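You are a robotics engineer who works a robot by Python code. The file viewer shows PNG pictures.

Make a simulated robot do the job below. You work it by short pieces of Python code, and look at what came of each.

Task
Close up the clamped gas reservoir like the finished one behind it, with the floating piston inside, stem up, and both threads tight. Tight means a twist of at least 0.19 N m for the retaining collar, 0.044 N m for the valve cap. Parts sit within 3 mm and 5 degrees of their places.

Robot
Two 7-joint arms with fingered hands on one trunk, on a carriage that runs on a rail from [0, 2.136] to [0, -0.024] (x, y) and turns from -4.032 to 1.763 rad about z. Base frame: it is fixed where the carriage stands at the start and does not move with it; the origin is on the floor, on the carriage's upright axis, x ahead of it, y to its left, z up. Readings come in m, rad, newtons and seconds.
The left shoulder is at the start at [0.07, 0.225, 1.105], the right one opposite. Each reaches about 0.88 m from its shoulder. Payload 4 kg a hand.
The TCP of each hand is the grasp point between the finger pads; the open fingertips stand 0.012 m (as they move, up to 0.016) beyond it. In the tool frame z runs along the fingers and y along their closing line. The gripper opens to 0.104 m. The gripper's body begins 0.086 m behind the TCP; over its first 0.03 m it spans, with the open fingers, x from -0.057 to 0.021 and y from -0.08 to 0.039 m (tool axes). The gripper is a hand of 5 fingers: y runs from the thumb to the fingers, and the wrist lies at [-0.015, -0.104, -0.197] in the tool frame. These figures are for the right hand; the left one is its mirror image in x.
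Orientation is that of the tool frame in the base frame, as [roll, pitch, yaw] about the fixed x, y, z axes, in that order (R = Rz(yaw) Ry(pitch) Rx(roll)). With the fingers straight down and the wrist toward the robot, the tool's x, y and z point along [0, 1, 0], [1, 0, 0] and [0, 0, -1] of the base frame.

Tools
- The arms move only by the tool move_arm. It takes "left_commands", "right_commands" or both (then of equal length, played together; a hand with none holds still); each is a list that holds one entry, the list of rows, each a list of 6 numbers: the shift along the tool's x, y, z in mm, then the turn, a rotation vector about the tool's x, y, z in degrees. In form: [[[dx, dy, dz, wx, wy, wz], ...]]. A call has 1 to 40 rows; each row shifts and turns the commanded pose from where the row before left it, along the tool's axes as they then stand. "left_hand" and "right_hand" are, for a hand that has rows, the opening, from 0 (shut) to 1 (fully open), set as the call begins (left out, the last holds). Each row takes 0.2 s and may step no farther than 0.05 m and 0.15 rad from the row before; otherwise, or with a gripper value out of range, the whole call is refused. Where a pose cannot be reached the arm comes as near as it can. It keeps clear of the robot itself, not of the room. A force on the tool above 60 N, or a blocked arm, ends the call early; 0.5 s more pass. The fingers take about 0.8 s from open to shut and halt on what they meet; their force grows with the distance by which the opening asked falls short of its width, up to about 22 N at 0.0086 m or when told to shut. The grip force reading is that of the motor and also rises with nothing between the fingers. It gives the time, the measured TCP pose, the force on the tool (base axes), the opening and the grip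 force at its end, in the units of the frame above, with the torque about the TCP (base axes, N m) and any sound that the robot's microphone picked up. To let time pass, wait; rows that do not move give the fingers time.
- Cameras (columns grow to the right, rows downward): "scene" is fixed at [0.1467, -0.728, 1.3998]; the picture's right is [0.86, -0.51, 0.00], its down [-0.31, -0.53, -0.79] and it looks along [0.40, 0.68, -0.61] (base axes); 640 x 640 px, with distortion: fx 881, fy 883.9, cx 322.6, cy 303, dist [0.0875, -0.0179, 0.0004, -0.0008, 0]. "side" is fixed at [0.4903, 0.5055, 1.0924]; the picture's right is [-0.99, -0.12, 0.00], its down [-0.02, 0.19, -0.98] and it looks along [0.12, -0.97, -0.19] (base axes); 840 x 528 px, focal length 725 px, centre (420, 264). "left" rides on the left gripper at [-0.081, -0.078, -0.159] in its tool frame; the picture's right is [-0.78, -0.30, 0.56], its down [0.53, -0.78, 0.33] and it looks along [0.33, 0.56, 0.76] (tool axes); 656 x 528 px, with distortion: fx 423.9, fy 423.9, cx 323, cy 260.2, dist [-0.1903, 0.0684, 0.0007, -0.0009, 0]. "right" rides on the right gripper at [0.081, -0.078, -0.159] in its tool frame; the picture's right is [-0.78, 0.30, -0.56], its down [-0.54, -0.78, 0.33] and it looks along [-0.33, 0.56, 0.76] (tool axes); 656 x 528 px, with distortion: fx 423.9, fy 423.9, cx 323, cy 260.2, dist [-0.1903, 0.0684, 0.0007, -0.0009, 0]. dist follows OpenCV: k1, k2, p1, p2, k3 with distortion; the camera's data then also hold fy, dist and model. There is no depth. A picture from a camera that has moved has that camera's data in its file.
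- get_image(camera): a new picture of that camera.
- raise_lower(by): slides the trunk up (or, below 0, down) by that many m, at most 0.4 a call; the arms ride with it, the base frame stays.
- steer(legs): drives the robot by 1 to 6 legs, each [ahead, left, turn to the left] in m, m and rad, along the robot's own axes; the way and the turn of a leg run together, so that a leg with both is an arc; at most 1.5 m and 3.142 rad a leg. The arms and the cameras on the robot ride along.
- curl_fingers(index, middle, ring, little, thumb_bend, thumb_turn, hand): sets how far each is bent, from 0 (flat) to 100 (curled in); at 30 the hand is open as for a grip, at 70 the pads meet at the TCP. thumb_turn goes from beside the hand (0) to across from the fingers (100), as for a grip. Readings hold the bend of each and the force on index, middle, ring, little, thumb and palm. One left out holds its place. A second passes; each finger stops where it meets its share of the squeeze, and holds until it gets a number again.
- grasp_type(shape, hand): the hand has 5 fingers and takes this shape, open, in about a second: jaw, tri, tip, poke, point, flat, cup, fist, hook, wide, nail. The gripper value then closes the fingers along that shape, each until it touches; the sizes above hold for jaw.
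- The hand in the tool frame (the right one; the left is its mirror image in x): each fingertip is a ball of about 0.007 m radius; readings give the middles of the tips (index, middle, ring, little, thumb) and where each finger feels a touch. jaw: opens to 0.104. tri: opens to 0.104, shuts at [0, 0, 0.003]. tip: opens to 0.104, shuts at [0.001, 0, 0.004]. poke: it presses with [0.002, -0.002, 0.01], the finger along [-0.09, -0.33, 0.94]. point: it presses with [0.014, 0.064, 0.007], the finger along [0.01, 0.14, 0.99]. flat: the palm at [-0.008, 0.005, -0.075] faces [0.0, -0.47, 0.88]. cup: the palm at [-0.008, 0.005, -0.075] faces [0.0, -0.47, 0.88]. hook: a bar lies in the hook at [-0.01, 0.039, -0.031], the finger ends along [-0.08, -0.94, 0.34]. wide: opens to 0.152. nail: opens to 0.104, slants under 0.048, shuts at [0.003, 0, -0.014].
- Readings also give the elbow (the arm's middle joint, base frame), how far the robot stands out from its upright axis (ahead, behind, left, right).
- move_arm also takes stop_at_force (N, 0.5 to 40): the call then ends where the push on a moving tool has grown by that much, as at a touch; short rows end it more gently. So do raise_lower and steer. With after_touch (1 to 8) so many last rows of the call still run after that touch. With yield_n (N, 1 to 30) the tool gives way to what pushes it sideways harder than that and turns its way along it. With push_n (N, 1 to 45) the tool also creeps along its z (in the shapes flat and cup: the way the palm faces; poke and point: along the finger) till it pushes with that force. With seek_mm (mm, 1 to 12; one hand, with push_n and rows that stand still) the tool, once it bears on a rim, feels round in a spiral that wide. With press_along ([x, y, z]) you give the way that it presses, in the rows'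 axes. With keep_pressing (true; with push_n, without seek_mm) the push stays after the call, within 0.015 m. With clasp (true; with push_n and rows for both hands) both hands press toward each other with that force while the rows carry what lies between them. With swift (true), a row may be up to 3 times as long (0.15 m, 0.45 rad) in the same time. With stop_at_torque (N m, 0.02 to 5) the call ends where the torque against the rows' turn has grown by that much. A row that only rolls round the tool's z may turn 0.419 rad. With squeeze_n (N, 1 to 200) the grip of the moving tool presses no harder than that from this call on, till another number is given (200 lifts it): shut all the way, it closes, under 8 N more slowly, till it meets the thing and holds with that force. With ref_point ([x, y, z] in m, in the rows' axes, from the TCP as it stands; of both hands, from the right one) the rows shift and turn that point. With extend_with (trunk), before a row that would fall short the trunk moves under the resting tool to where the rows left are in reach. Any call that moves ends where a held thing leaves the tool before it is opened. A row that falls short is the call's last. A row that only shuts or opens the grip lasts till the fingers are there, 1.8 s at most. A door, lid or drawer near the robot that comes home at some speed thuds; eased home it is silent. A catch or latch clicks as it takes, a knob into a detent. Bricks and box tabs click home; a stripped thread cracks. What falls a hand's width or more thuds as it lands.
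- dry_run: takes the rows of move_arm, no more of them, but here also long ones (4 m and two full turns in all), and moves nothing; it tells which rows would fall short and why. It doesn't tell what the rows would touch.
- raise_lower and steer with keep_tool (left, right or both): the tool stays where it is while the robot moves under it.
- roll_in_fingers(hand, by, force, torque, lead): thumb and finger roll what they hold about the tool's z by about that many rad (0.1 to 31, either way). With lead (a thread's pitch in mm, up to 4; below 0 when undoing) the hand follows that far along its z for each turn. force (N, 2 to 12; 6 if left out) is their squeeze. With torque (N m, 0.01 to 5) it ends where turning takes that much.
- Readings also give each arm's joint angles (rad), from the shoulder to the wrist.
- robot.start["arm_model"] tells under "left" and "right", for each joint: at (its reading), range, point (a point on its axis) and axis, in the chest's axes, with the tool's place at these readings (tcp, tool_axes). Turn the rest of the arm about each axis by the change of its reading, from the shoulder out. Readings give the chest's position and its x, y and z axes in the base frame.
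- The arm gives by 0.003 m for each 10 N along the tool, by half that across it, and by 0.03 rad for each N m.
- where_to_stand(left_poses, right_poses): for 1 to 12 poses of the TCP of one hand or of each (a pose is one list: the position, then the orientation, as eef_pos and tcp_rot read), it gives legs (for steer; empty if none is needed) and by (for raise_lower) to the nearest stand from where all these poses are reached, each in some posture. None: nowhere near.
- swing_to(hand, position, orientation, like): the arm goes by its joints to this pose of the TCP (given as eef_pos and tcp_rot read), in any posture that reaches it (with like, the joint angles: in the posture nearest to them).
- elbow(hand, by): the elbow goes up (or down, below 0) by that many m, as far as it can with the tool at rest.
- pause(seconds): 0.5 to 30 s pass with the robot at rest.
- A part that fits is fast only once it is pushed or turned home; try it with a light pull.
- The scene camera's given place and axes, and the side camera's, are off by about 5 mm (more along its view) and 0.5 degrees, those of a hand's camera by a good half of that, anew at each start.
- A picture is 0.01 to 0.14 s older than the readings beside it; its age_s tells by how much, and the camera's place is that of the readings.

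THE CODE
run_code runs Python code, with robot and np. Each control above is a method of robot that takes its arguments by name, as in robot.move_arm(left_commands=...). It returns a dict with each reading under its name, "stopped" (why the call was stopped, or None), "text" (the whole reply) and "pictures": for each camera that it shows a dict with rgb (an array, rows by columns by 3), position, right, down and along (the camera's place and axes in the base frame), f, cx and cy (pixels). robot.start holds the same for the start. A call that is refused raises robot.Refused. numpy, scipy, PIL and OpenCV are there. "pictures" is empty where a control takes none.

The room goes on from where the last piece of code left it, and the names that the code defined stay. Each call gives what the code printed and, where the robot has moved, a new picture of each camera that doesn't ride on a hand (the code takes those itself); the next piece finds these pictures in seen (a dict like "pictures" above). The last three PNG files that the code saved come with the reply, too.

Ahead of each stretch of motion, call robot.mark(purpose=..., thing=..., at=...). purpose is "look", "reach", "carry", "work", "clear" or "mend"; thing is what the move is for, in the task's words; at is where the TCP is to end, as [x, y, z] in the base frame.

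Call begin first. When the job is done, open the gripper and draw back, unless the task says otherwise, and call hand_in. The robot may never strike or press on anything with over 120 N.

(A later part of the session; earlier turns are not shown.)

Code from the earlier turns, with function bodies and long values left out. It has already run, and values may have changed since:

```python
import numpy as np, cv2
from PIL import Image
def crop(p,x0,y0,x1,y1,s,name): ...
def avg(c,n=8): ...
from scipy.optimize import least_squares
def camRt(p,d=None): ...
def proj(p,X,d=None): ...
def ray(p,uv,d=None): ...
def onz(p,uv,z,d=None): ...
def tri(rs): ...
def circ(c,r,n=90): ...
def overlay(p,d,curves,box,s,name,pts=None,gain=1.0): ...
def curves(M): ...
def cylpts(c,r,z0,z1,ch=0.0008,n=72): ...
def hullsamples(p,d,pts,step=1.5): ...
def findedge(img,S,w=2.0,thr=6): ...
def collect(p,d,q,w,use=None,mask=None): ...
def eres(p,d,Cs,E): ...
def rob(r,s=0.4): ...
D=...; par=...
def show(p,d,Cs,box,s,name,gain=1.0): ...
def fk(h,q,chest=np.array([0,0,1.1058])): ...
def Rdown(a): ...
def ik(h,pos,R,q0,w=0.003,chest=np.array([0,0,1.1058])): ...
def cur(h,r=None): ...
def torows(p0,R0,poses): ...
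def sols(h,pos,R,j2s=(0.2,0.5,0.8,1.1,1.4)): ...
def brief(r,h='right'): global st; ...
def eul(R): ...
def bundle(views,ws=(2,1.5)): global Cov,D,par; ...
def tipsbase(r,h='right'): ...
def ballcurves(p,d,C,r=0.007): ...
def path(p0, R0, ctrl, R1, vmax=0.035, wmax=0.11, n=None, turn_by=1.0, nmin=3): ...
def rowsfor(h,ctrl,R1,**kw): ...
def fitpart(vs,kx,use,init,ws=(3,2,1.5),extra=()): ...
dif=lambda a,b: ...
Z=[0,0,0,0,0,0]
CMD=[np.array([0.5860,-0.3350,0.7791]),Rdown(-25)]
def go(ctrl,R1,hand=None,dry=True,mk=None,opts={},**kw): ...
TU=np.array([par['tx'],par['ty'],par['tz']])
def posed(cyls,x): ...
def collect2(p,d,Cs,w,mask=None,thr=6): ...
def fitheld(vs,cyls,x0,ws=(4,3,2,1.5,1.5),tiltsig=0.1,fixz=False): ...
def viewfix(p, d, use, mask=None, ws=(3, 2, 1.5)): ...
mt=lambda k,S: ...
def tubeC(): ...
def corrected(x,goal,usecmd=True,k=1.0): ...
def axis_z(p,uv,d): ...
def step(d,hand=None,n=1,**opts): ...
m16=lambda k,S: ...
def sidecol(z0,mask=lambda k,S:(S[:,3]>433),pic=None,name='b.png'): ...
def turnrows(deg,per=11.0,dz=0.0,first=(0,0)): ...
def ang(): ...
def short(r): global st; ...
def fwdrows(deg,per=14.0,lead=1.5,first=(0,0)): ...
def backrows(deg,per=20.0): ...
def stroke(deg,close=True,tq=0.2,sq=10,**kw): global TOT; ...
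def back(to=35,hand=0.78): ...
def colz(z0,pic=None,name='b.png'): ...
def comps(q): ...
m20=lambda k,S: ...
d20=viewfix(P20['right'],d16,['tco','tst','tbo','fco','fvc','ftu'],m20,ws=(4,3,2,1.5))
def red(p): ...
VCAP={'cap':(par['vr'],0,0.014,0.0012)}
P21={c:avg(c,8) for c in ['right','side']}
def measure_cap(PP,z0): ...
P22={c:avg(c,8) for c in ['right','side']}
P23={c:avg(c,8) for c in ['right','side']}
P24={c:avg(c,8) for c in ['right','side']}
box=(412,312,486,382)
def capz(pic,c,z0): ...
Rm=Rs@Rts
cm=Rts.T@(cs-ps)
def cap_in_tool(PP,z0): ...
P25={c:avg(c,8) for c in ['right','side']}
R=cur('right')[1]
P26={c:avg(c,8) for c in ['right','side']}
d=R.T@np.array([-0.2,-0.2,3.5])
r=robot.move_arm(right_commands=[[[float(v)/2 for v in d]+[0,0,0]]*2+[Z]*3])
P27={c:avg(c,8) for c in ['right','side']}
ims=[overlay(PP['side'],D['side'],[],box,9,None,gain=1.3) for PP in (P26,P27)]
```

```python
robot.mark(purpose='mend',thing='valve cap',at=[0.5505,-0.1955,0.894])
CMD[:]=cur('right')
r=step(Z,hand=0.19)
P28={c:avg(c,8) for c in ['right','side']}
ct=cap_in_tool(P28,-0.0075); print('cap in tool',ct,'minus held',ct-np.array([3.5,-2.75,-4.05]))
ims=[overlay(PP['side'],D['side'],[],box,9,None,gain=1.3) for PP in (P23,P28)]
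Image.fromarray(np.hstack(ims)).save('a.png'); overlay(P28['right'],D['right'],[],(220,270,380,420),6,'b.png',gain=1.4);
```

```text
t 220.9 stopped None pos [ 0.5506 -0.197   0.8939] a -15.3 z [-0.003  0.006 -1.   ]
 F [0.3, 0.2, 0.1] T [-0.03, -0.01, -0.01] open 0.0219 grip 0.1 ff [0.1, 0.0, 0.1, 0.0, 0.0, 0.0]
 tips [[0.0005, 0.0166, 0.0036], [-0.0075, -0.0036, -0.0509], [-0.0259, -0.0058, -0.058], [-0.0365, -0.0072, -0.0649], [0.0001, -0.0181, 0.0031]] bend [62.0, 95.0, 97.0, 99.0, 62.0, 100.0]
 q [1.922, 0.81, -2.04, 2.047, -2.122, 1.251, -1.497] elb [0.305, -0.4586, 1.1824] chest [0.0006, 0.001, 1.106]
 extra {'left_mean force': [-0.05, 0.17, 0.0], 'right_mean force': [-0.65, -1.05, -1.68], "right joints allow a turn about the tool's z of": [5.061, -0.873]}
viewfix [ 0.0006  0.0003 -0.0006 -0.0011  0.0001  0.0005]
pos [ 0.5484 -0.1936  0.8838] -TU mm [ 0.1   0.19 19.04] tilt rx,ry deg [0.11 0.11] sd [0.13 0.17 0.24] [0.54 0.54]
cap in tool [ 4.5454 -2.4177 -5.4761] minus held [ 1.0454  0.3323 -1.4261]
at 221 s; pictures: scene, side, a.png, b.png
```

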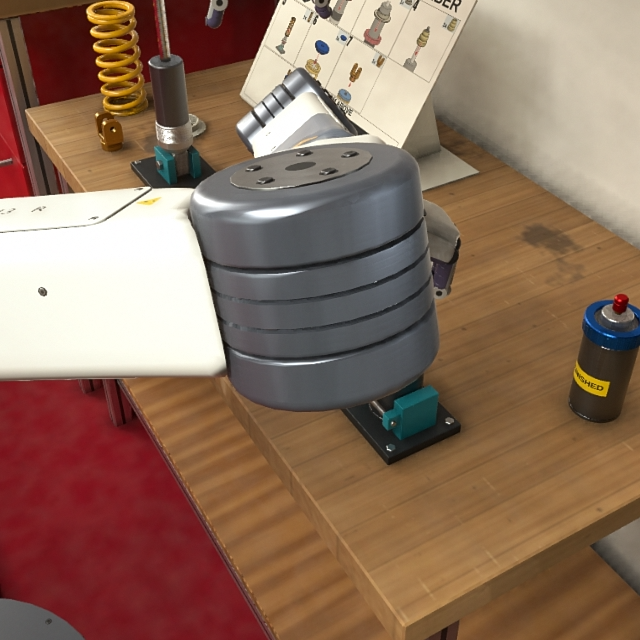

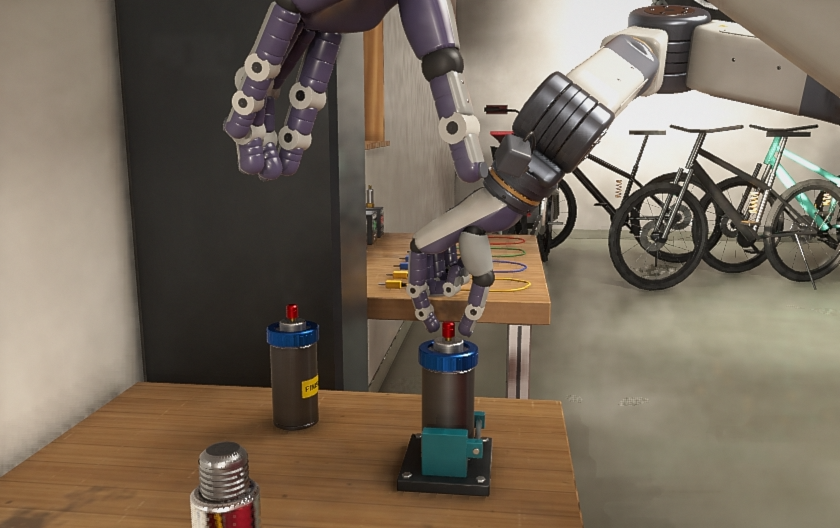

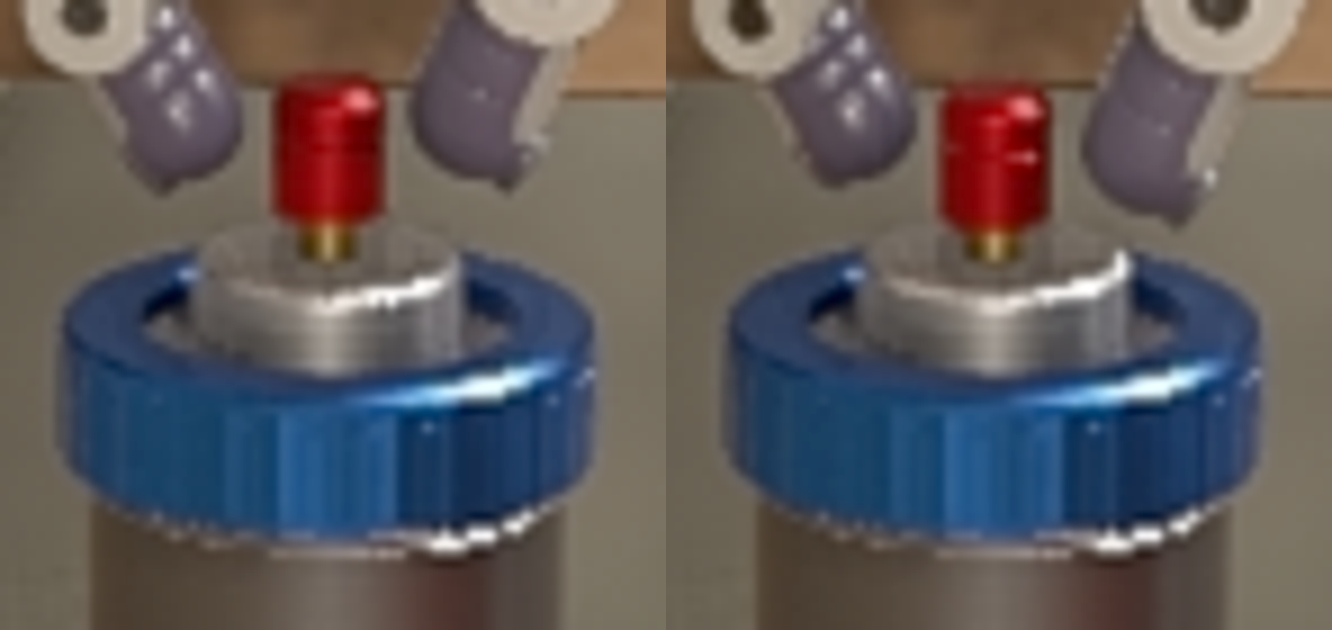

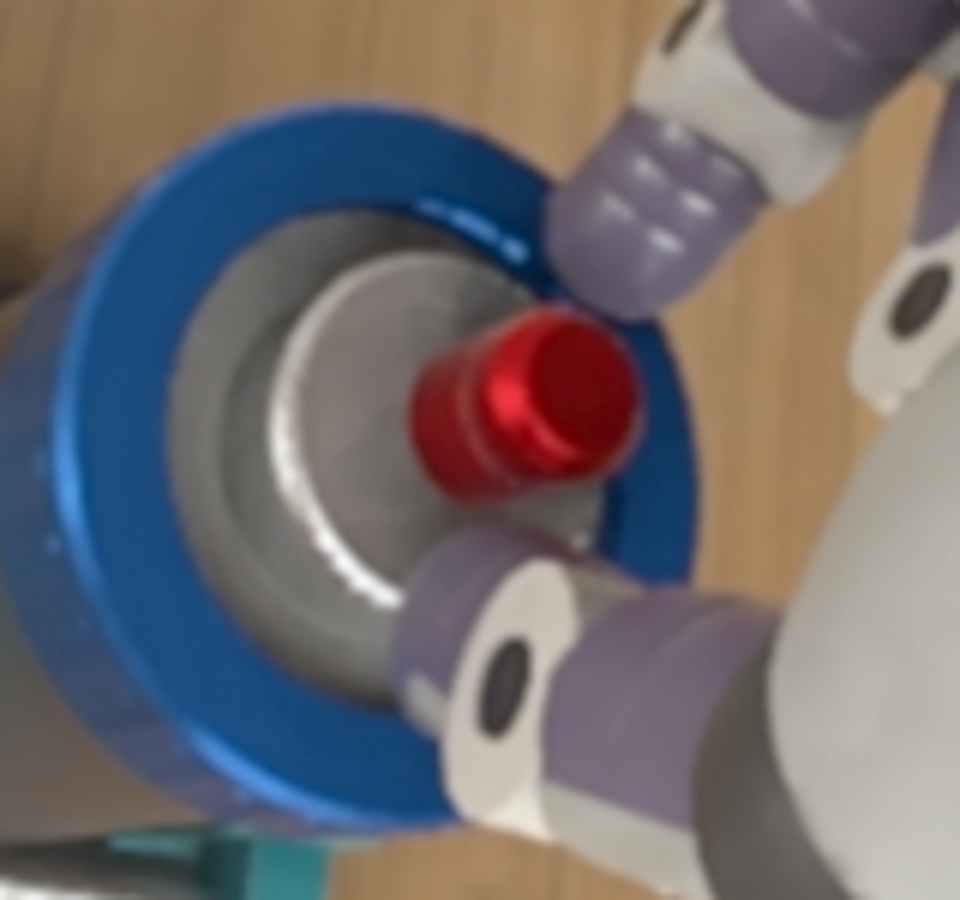

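```python
def tq(n=6):
    T=[];F=[];H=[]
    for i in range(n):
        r=robot.pause(seconds=0.5); T.append(r['right_wrist_torque']); F.append(r['right_mean force']); H+= [r['heard']] if 'heard' in r else []
    T=np.array(T); F=np.array(F); print('Tz',T[:,2],'mean T',T.mean(0).round(3),'F',F.mean(0).round(1),H); return T.mean(0),F.mean(0)
robot.mark(purpose='work',thing='valve cap',at=[0.5505,-0.1955,0.894])
r=step([0.9,0.3,0,0,0,0])
r=step(Z,hand=0.0,squeeze_n=16)
T0,F0=tq(2)
```

```text
t 221.4 stopped None pos [ 0.5489 -0.1952  0.8943] a -15.3 z [-0.003  0.006 -1.   ]
 F [-0.3, -0.2, -0.4] T [0.02, 0.01, -0.01] open 0.0222 grip 0.1 ff [0.1, 0.0, 0.0, 0.0, 0.0, 0.0]
 tips [[0.0005, 0.0166, 0.0036], [-0.008, -0.0035, -0.0485], [-0.0255, -0.0072, -0.055], [-0.0366, -0.008, -0.0629], [0.0001, -0.0181, 0.0031]] bend [62.0, 94.0, 95.0, 97.0, 62.0, 100.0]
 q [1.922, 0.806, -2.039, 2.046, -2.121, 1.251, -1.497] elb [0.3078, -0.4576, 1.1816] chest [0.0006, 0.001, 1.106]
 extra {"right joints allow a turn about the tool's z of": [5.061, -0.873]}
t 222.7 stopped None pos [ 0.5498 -0.1956  0.8933] a -15.5 z [-0.004  0.004 -1.   ]
 F [0.0, -0.8, -1.1] T [-0.01, -0.01, -0.02] open 0.007 grip 14.3 ff [7.8, 0.1, 0.0, 0.1, 6.6, 0.0]
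 tips [[0.0007, 0.0098, 0.0049], [-0.0079, -0.0037, -0.0491], [-0.0252, -0.0068, -0.0572], [-0.0361, -0.0084, -0.062], [0.0006, -0.0136, 0.003]] bend [67.0, 94.0, 96.0, 97.0, 66.0, 100.0]
 q [1.922, 0.806, -2.04, 2.044, -2.121, 1.251, -1.497] elb [0.3078, -0.4576, 1.1816] chest [0.0008, 0.0008, 1.1059]
 extra {'left_mean force': [-0.03, 0.16, 0.18], 'right_mean force': [0.12, -0.28, 0.17], 'right_touch': [[0.0016, 0.0048, 0.0032], None, None, None, [0.0011, -0.0074, 0.0023]], "right joints allow a turn about the tool's z of": [5.061, -0.873]}
Tz [-0.02  0.02] mean T [-0.03  -0.015  0.   ] F [ 1.3 -1.9  0.1] []
at 224 s; pictures: scene, side
```

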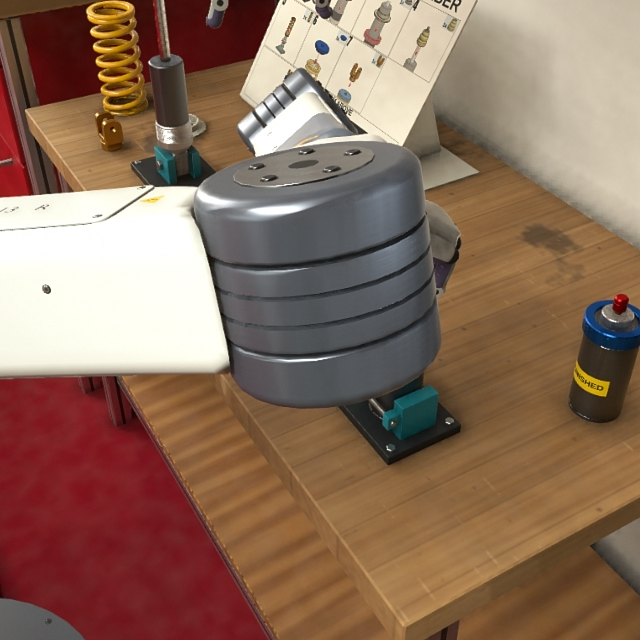

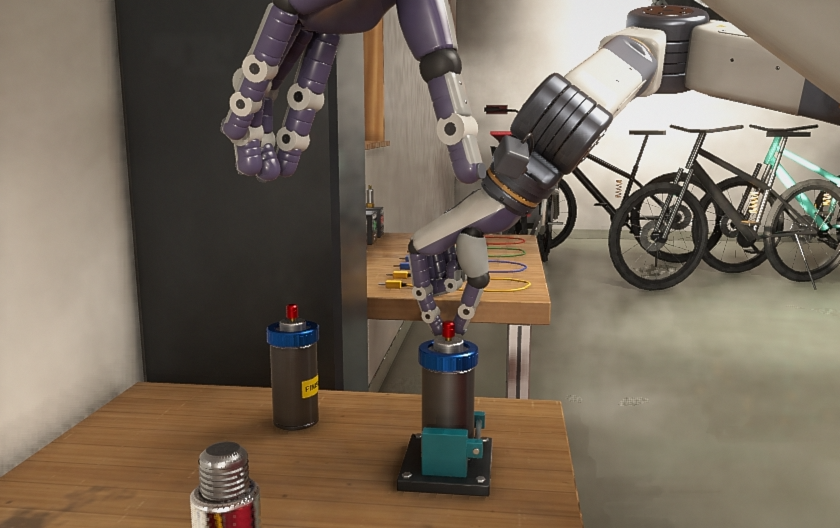

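```python
REF=[0.0012,-0.0007,0.0]
a0=ang()
rows=[[-0.1,0.15,0.6,0,0,2.0]]*2+[[0,0,0,0,0,2.5]]*24
r=robot.move_arm(right_commands=[rows],ref_point=REF,stop_at_torque=0.04); short(r); print(a0-ang(),r['right_touch'],r['right_fingertips'])
T1,F1=tq(6)
P29={c:avg(c,8) for c in ['right','side']}
ims=[overlay(PP['side'],D['side'],[],box,9,None,gain=1.3) for PP in (P28,P29)]
Image.fromarray(np.hstack(ims)).save('a.png'); overlay(P29['right'],D['right'],[],(220,270,380,420),6,'b.png',gain=1.4);
```

```text
t 229.4 stop None pos [ 0.5486 -0.2011  0.893 ] a -79.6 F [0.4, -12.5, 1.2] T [-0.07, 0.02, -0.05] open 0.0 ff [20.4, 0.1, 0.1, 0.1, 0.0, 0.1] q [1.862, 0.482, -2.009, 1.714, -1.712, 1.792, -0.595] pop
64.17206247802069 [[0.0008, 0.0013, 0.0023], None, None, None, None] [[0.0016, 0.0029, 0.0027], [-0.0078, -0.002, -0.0597], [-0.0246, -0.0041, -0.0659], [-0.0371, -0.0057, -0.0705], [-0.0042, 0.005, -0.0031]]
Tz [-0.01 -0.02 -0.03 -0.05 -0.01 -0.04] mean T [-0.027 -0.002 -0.027] F [  0.7 -12.8   0.5] []
at 232 s; pictures: scene, side, a.png, b.png
```

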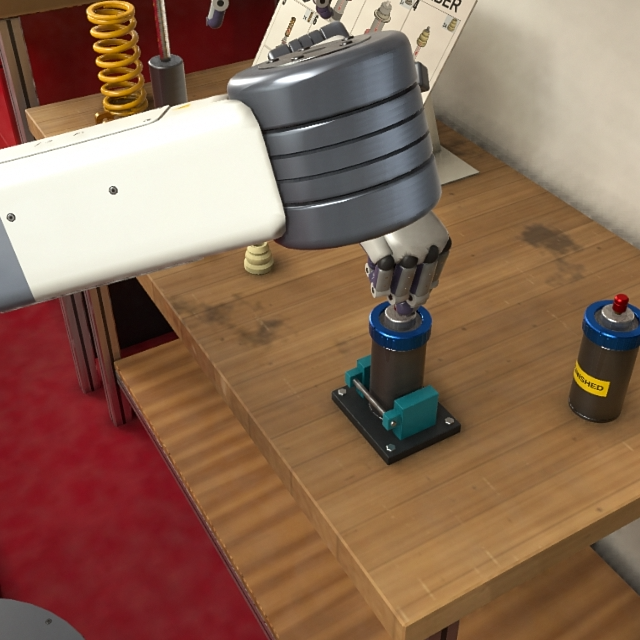

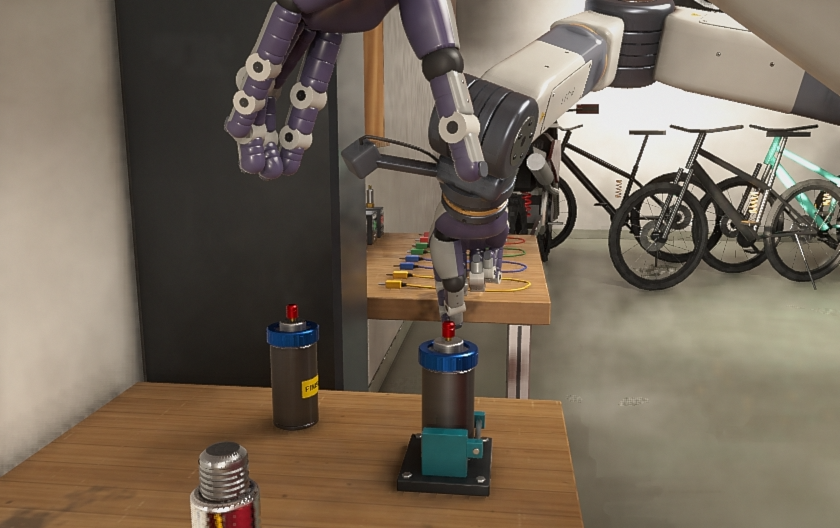

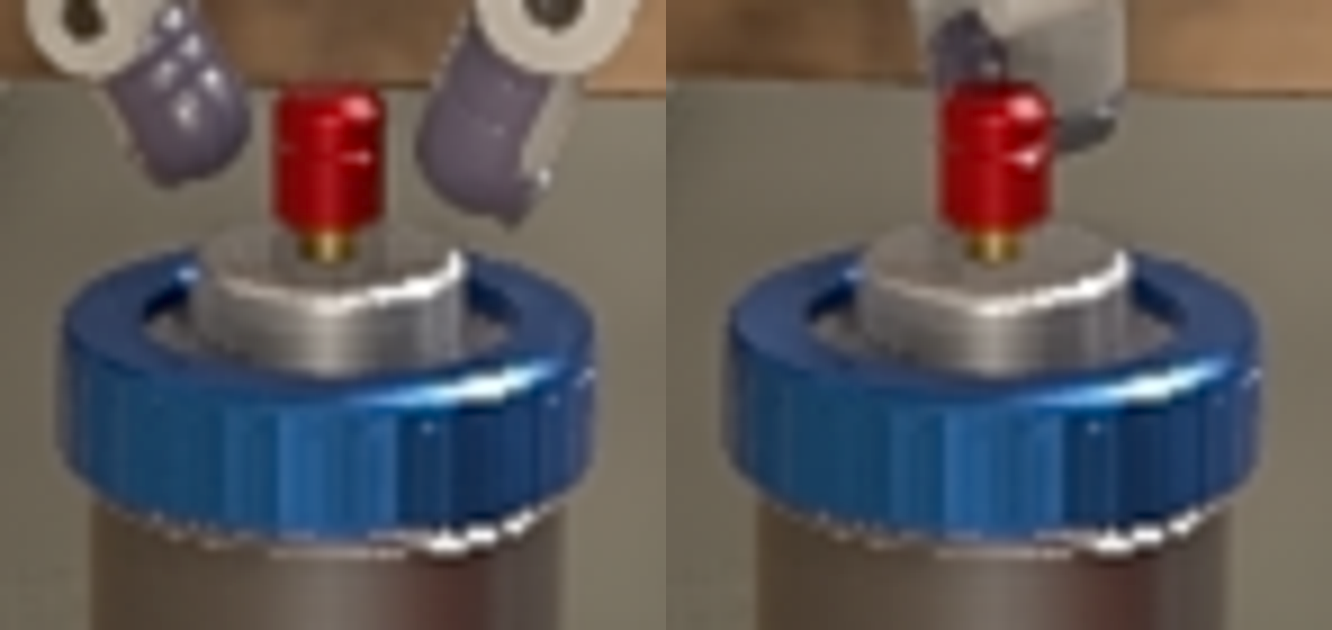

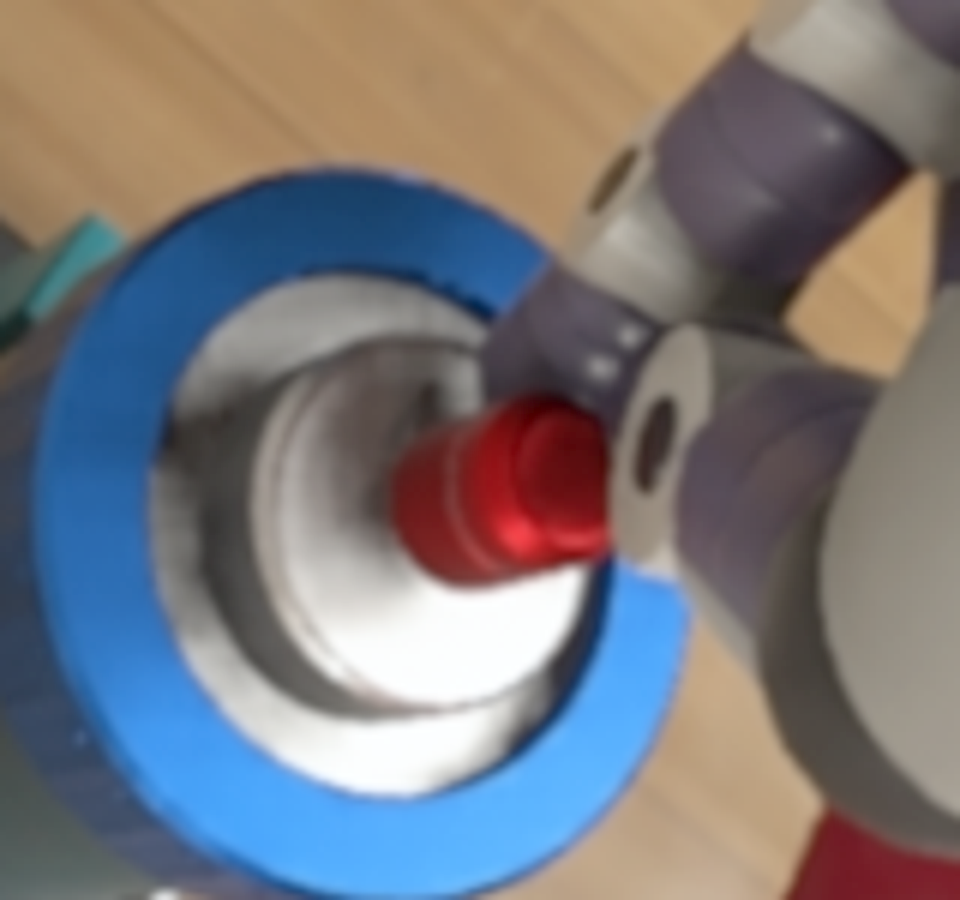

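```python
robot.mark(purpose='mend',thing='valve cap',at=[0.549,-0.197,0.908])
r=robot.move_arm(right_commands=[[[0,5,-1,0,0,0],[0,1,-7,0,0,0],[0,-2,-6,0,0,0]]],squeeze_n=5); brief(r)
r=robot.move_arm(right_commands=[[[0,-2,0,0,0,0],[0,-2,0,0,0,0]]],right_hand=0.24); brief(r)
P30={c:avg(c,8) for c in ['right','side','scene']}
print('cap foot over rim',[round((capz(PP['side'],TU[:2],0.8837)-TU[2])*1000,2) for PP in (P23,P24,P28,P30)])
ims=[overlay(PP['side'],D['side'],[],box,9,None,gain=1.3) for PP in (P28,P30)]
Image.fromarray(np.hstack(ims)).save('a.png'); overlay(P30['right'],D['right'],[],(200,270,380,430),6,'b.png',gain=1.2);
```

```text
t 233.8 stopped stopped in row 3 (right hand): the held thing left the tool; the commanded pose is now the measured one pos [ 0.5483 -0.1996  0.9073] a -79.2 z [ 0.001 -0.001 -1.   ]
 F [-0.1, 1.3, -0.5] T [0.01, 0.02, 0.01] open 0.0 grip 6.2 ff [0.0, 0.0, 0.1, 0.1, 0.0, 0.0]
 tips [[0.0024, -0.0005, 0.003], [-0.0078, -0.002, -0.058], [-0.0255, -0.0045, -0.0645], [-0.0371, -0.0057, -0.0705], [-0.0045, -0.0008, 0.0002]] bend [71.0, 100.0, 100.0, 100.0, 73.0, 100.0]
 q [1.885, 0.489, -1.995, 1.717, -1.698, 1.805, -0.613] elb [0.3675, -0.3729, 1.1952] chest [-0.0001, -0.0005, 1.1064]
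 extra {"right joints allow a turn about the tool's z of": [4.014, -2.094], 'stopped in row 3 (right hand)': 'the held thing left the tool; the commanded pose is now the measured one'}
t 234.7 stopped None pos [ 0.5486 -0.194   0.9087] a -79.2 z [ 0.003 -0.001 -1.   ]
 F [-0.5, 0.4, -0.3] T [0.02, -0.03, 0.01] open 0.0222 grip 0.1 ff [0.0, 0.0, 0.1, 0.0, 0.0, 0.1]
 tips [[0.0002, 0.0195, 0.0037], [-0.0079, -0.004, -0.048], [-0.0251, -0.007, -0.0562], [-0.0363, -0.0085, -0.0636], [-0.0005, -0.021, 0.0032]] bend [60.0, 93.0, 96.0, 97.0, 62.0, 100.0]
 q [1.923, 0.463, -2.046, 1.714, -1.658, 1.766, -0.602] elb [0.3662, -0.3595, 1.2058] chest [0.0, -0.0003, 1.1065]
 extra {"right joints allow a turn about the tool's z of": [4.014, -2.094]}
cap foot over rim [np.float64(19.63), np.float64(18.64), np.float64(18.89), np.float64(18.63)]
at 235 s; pictures: scene, side, a.png, b.png
```

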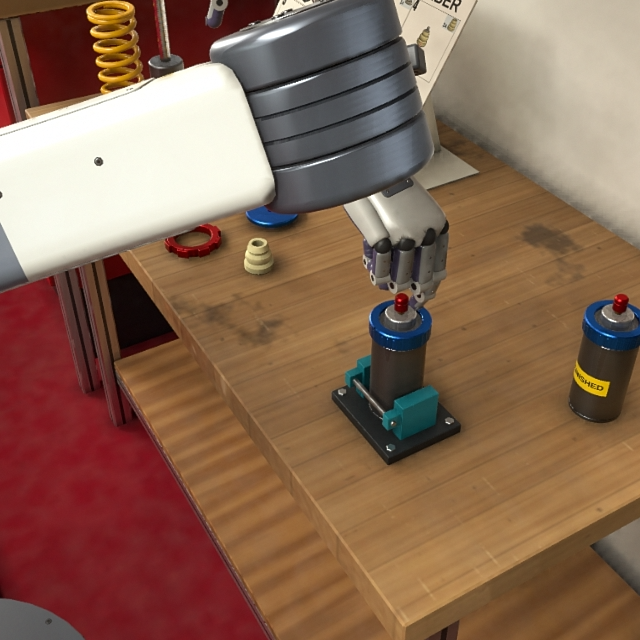

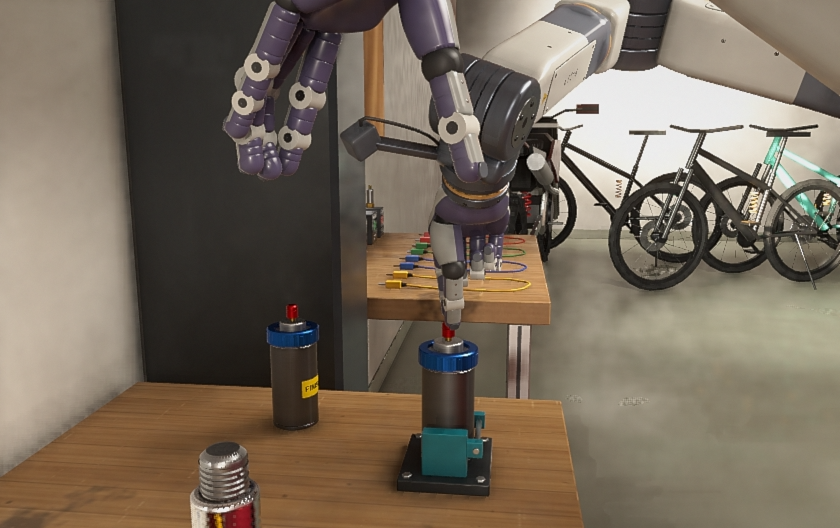

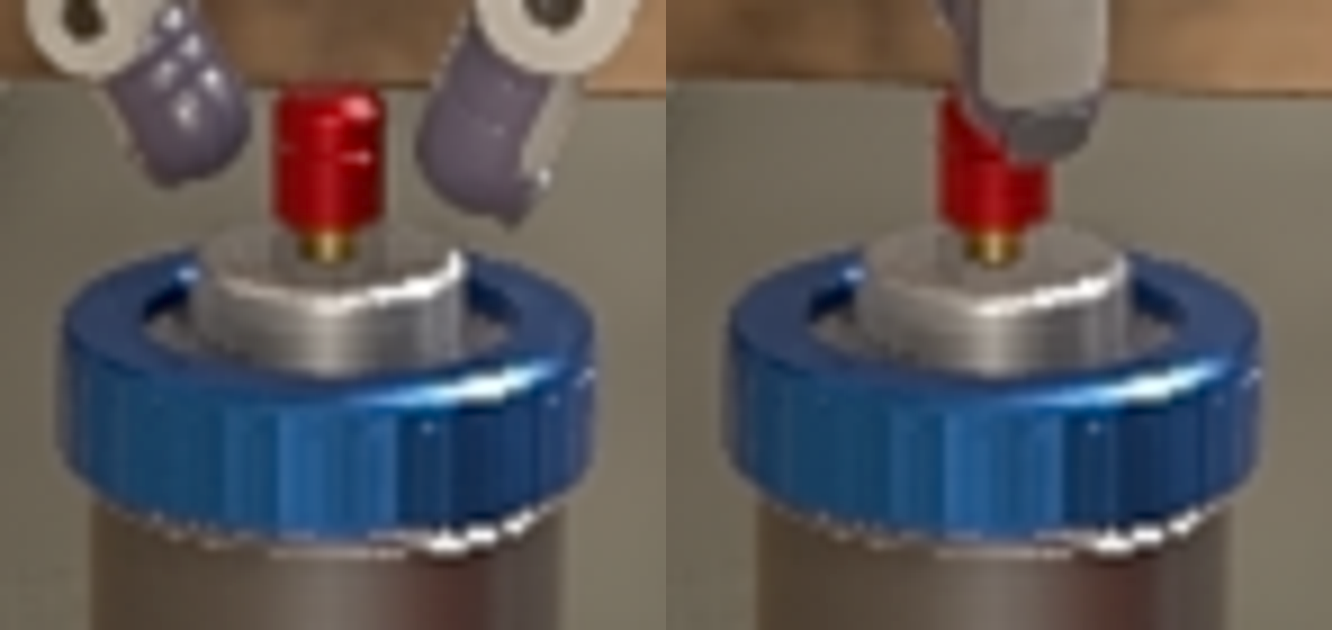

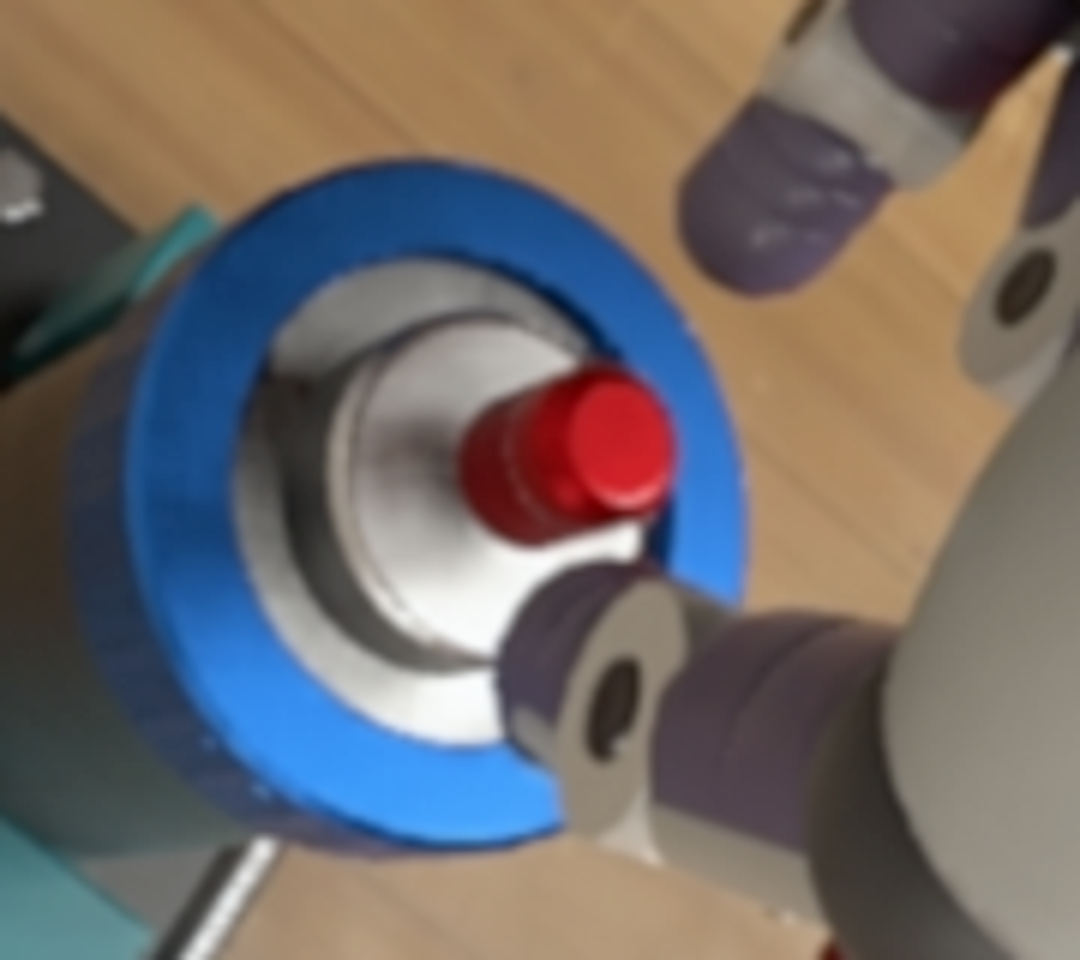

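```python
def cap_in_tool2(PP,capfoot=0.0188,name='b.png'):
    p=PP['right']; pr=red(p)
    Cs={'tco':comps(par)['tco'],'cap':posed(VCAP,np.r_[TU+[0,0.0003,capfoot],0,0])['cap']}
    d=np.array(d20)
    mk=lambda k,S:(S[:,3]<302)|((S[:,3]<312)&(S[:,4]<330))
    for w in (5,4,3,2,1.5):
        E1=collect2(p,d,{'tco':Cs['tco']},w,mk); E2=collect2(pr,d,{'cap':Cs['cap']},w,lambda k,S:(S[:,4]<343)|(S[:,3]>321)|(S[:,3]<293))
        s=least_squares(lambda e:np.r_[0.5*rob(eres(p,e,Cs,E1),0.6),0.7*rob(eres(pr,e,Cs,E2),0.6),(e-d20)/np.array([.0015]*3+[.002]*3)],d,x_scale=0.001); d=s.x
    R1,c1=camRt(p,d)
    show(p,d,Cs,(200,270,380,430),6,name,1.2)
    return (cm+Rm.T@(R1@(TU+[0,0.0003,capfoot+0.014]-c1)))*1000
ref=0.5*(cap_in_tool2(P21,0.028)+cap_in_tool2(P22,0.02216)); print('held',ref)
print('P28',cap_in_tool2(P28,0.019)-ref)
c30=cap_in_tool2(P30)-ref; print('now',c30)
```

```text
held [ 3.2294 -2.5465 -3.5299]
P28 [ 1.397  -0.0424 -2.1519]
now [-0.3629 -0.5525 11.4705]
at 235 s; pictures: b.png
```

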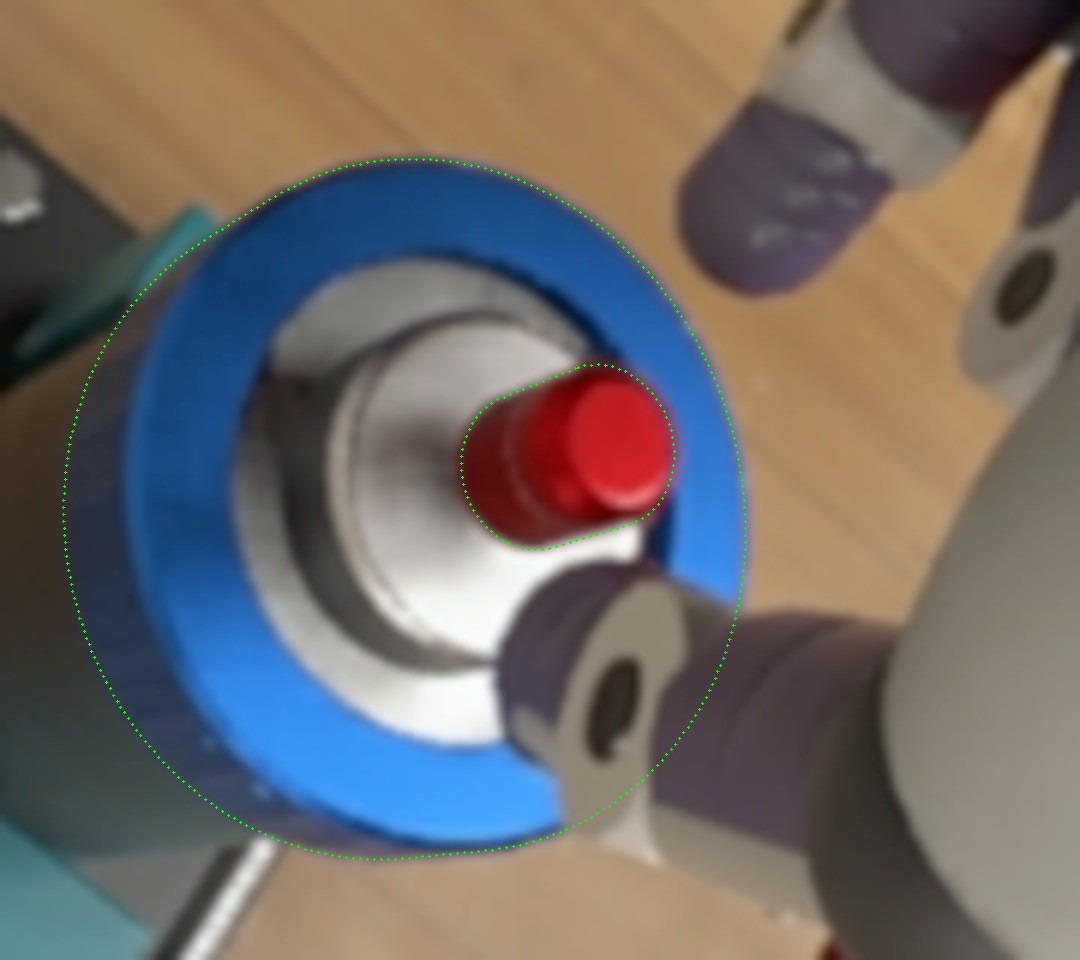

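```python
CMD[:]=cur('right')
robot.mark(purpose='mend',thing='valve cap',at=[0.549,-0.194,0.8935])
r=step([-0.2,-0.4,15,0,0,0],n=3,hand=0.19)
P31={c:avg(c,8) for c in ['right','side','scene']}
c31=cap_in_tool2(P31)-ref; print('now',c31)
a=overlay(P31['side'],D['side'],[],box,9,None,gain=1.3); b=overlay(P31['scene'],D['scene'],[],(365,275,439,345),9,None,gain=1.3)
Image.fromarray(np.hstack([a,b])).save('a.png')
```

```text
t 235.8 stopped None pos [ 0.5481 -0.1946  0.8908] a -79.2 z [ 0.002 -0.003 -1.   ]
 F [-0.2, 0.1, -0.1] T [0.01, 0.0, -0.01] open 0.023 grip 0.0 ff [0.1, 0.1, 0.0, 0.1, 0.0, 0.0]
 tips [[0.0008, 0.0182, 0.0033], [-0.0079, -0.004, -0.048], [-0.0251, -0.0068, -0.055], [-0.0364, -0.0075, -0.0626], [-0.0006, -0.0176, 0.003]] bend [62.0, 93.0, 95.0, 96.0, 62.0, 100.0]
 q [1.895, 0.459, -2.058, 1.714, -1.679, 1.747, -0.585] elb [0.371, -0.3618, 1.1964] chest [0.0, -0.0004, 1.1065]
 extra {"right joints allow a turn about the tool's z of": [4.014, -2.094]}
now [-4.1177  4.1871 -4.6676]
at 236 s; pictures: scene, side, b.png, a.png
```

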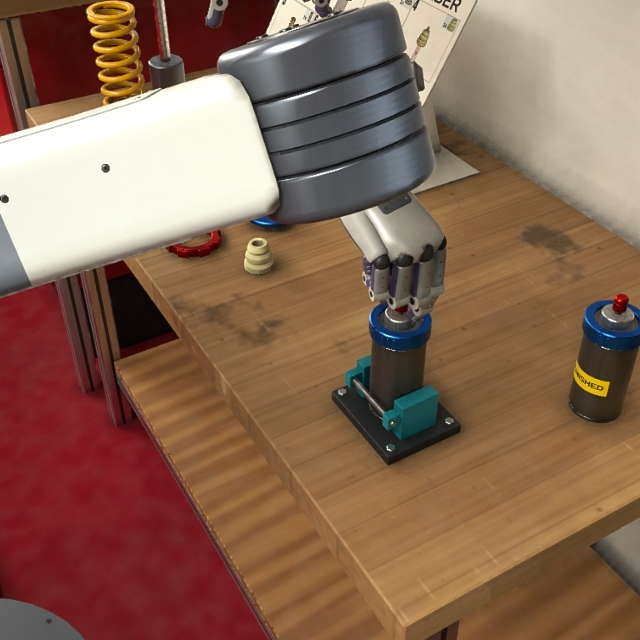

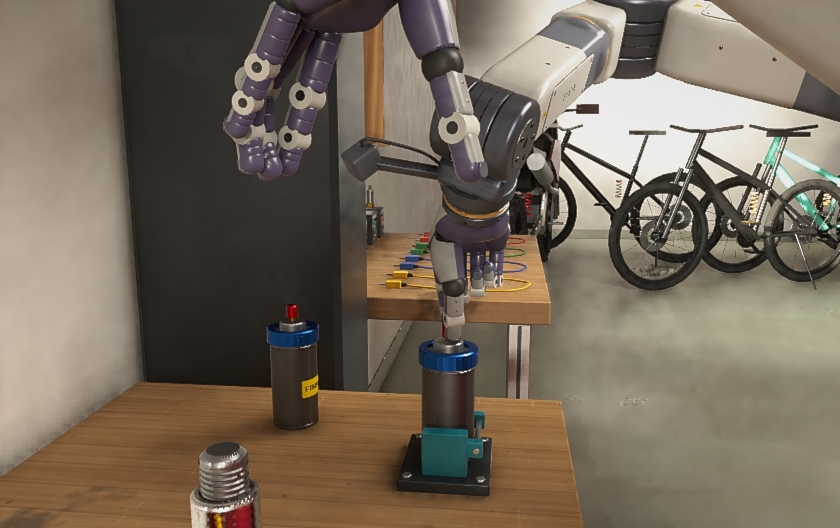

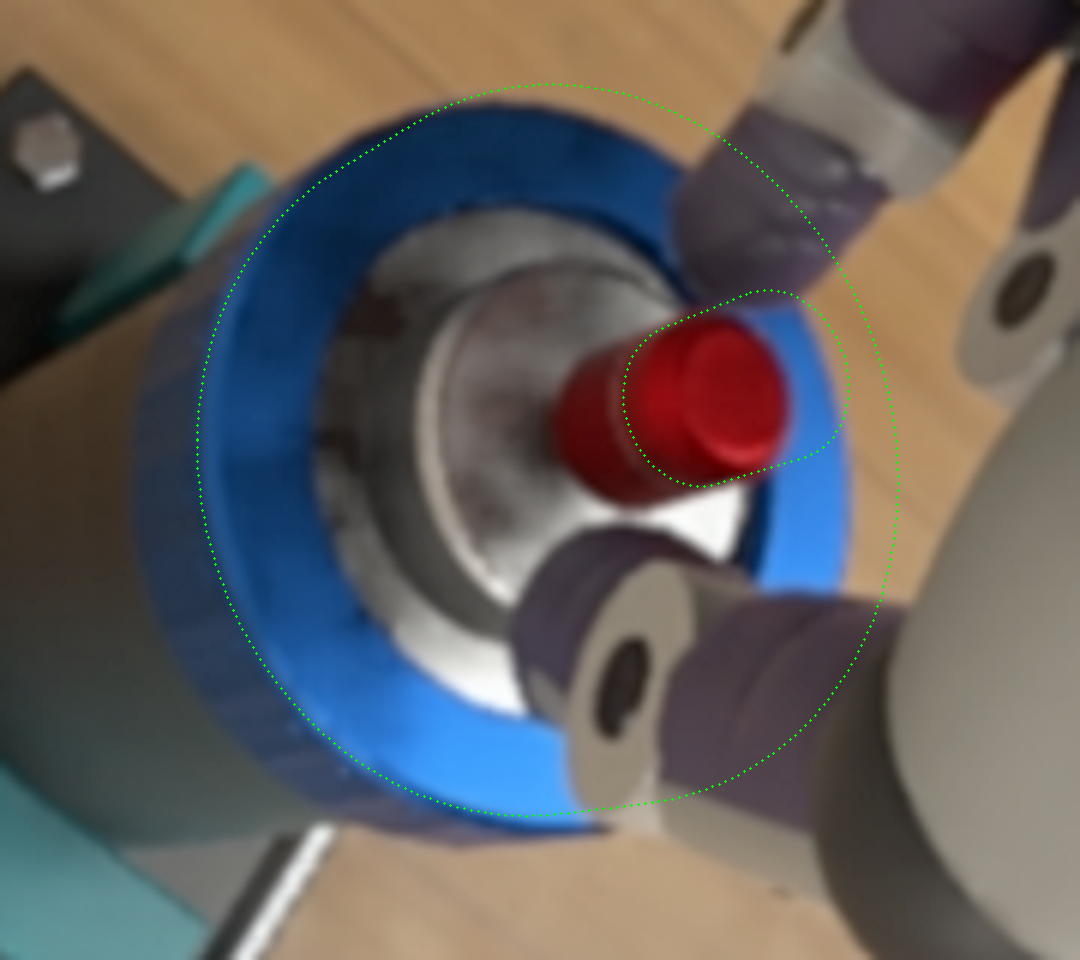

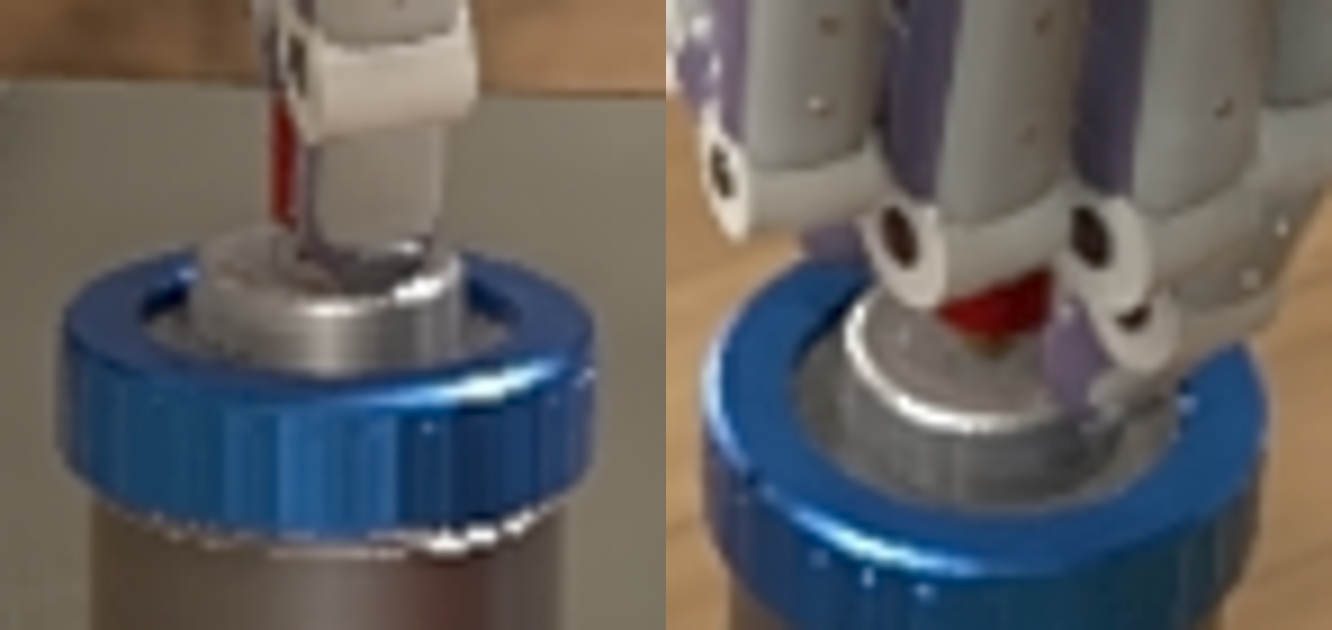

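```python
def cap_in_tool2(PP,capfoot=0.0188,name='b.png'):
    p=PP['right']; pr=red(p)
    Cs={'tco':comps(par)['tco'],'cap':posed(VCAP,np.r_[TU+[0,0.0003,capfoot],0,0])['cap']}
    d=np.array(d20)
    sub=pr['rgb'][300:380,270:350,0]>150; ys,xs=np.nonzero(sub); umin,vmin=xs.min()+270-.5,ys.min()+300-.5
    uv=proj(p,Cs['cap'],d); d[0]+=(uv[:,0].min()-umin)*0.00044; d[1]+=(uv[:,1].min()-vmin)*0.00044; d0=d.copy()
    mk=lambda k,S:(S[:,3]<302)|((S[:,3]<312)&(S[:,4]<330))
    for w in (3,2,1.5,1.5):
        E1=collect2(p,d,{'tco':Cs['tco']},w,mk); E2=collect2(pr,d,{'cap':Cs['cap']},w,lambda k,S:(S[:,4]<343)|(S[:,3]>321)|(S[:,3]<293))
        s=least_squares(lambda e:np.r_[0.5*rob(eres(p,e,Cs,E1),0.6),0.7*rob(eres(pr,e,Cs,E2),0.6),(e-d0)/np.array([.002]*3+[.002]*3)],d,x_scale=0.001); d=s.x
    R1,c1=camRt(p,d)
    show(p,d,Cs,(200,270,380,430),6,name,1.2)
    return (cm+Rm.T@(R1@(TU+[0,0.0003,capfoot+0.014]-c1)))*1000
c31=cap_in_tool2(P31)-ref; print('now',c31)
if np.abs(c31[:2]).max()<1.2:
    r=step(Z,hand=0.0,squeeze_n=7); T0,F0=tq(1)
    r=step([0,0,-3.0,0,0,0],n=3); T0,F0=tq(1)
    P32={c:avg(c,8) for c in ['right','side','scene']}
    overlay(P32['right'],D['right'],[],(200,270,380,430),6,'a.png',gain=1.2);
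```

```text
now [ 0.0995 -0.2341 -4.3467]
t 237.1 stopped None pos [ 0.5481 -0.195   0.8909] a -79.2 z [ 0.001 -0.001 -1.   ]
 F [-1.3, -0.4, 0.9] T [0.0, -0.03, -0.02] open 0.0122 grip 3.5 ff [1.9, 0.0, 0.1, 0.1, 1.7, 0.0]
 tips [[0.0009, 0.0103, 0.0036], [-0.0079, -0.004, -0.048], [-0.0245, -0.0071, -0.0563], [-0.0364, -0.0075, -0.0626], [-0.0001, -0.0159, 0.002]] bend [67.0, 93.0, 95.0, 97.0, 64.0, 100.0]
 q [1.895, 0.459, -2.058, 1.714, -1.679, 1.747, -0.585] elb [0.371, -0.3618, 1.1964] chest [0.0, -0.0005, 1.1065]
 extra {'left_mean force': [-0.13, 0.07, -0.04], 'right_mean force': [0.07, -0.13, 0.1], 'right_touch': [[0.0017, 0.0061, 0.0035], None, None, None, [0.0011, -0.0079, 0.0015]], "right joints allow a turn about the tool's z of": [4.014, -2.094]}
Tz [-0.01] mean T [ 0.02  0.02 -0.01] F [-0.6 -0.7  0.2] []
t 238.7 stopped None pos [ 0.5485 -0.1961  0.8931] a -79.2 z [ 0.001 -0.001 -1.   ]
 F [-0.4, -0.3, -3.3] T [-0.02, 0.0, 0.01] open 0.0091 grip 6.5 ff [4.4, 0.0, 0.1, 0.1, 4.6, 0.1]
 tips [[0.0009, 0.0103, 0.0036], [-0.009, -0.0028, -0.0574], [-0.0253, -0.0057, -0.0635], [-0.0372, -0.0065, -0.0697], [0.0002, -0.0135, 0.0025]] bend [67.0, 100.0, 100.0, 100.0, 66.0, 100.0]
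 q [1.899, 0.459, -2.054, 1.716, -1.676, 1.751, -0.586] elb [0.3691, -0.3602, 1.199] chest [0.0002, -0.0005, 1.1065]
 extra {'right_touch': [[0.0018, 0.0053, 0.0035], None, None, None, [0.0012, -0.0078, 0.002]], "right joints allow a turn about the tool's z of": [4.014, -2.094]}
Tz [0.04] mean T [ 0.01 -0.06  0.04] F [-0.6 -0.1 -3.3] []
at 239 s; pictures: scene, side, b.png, a.png
```

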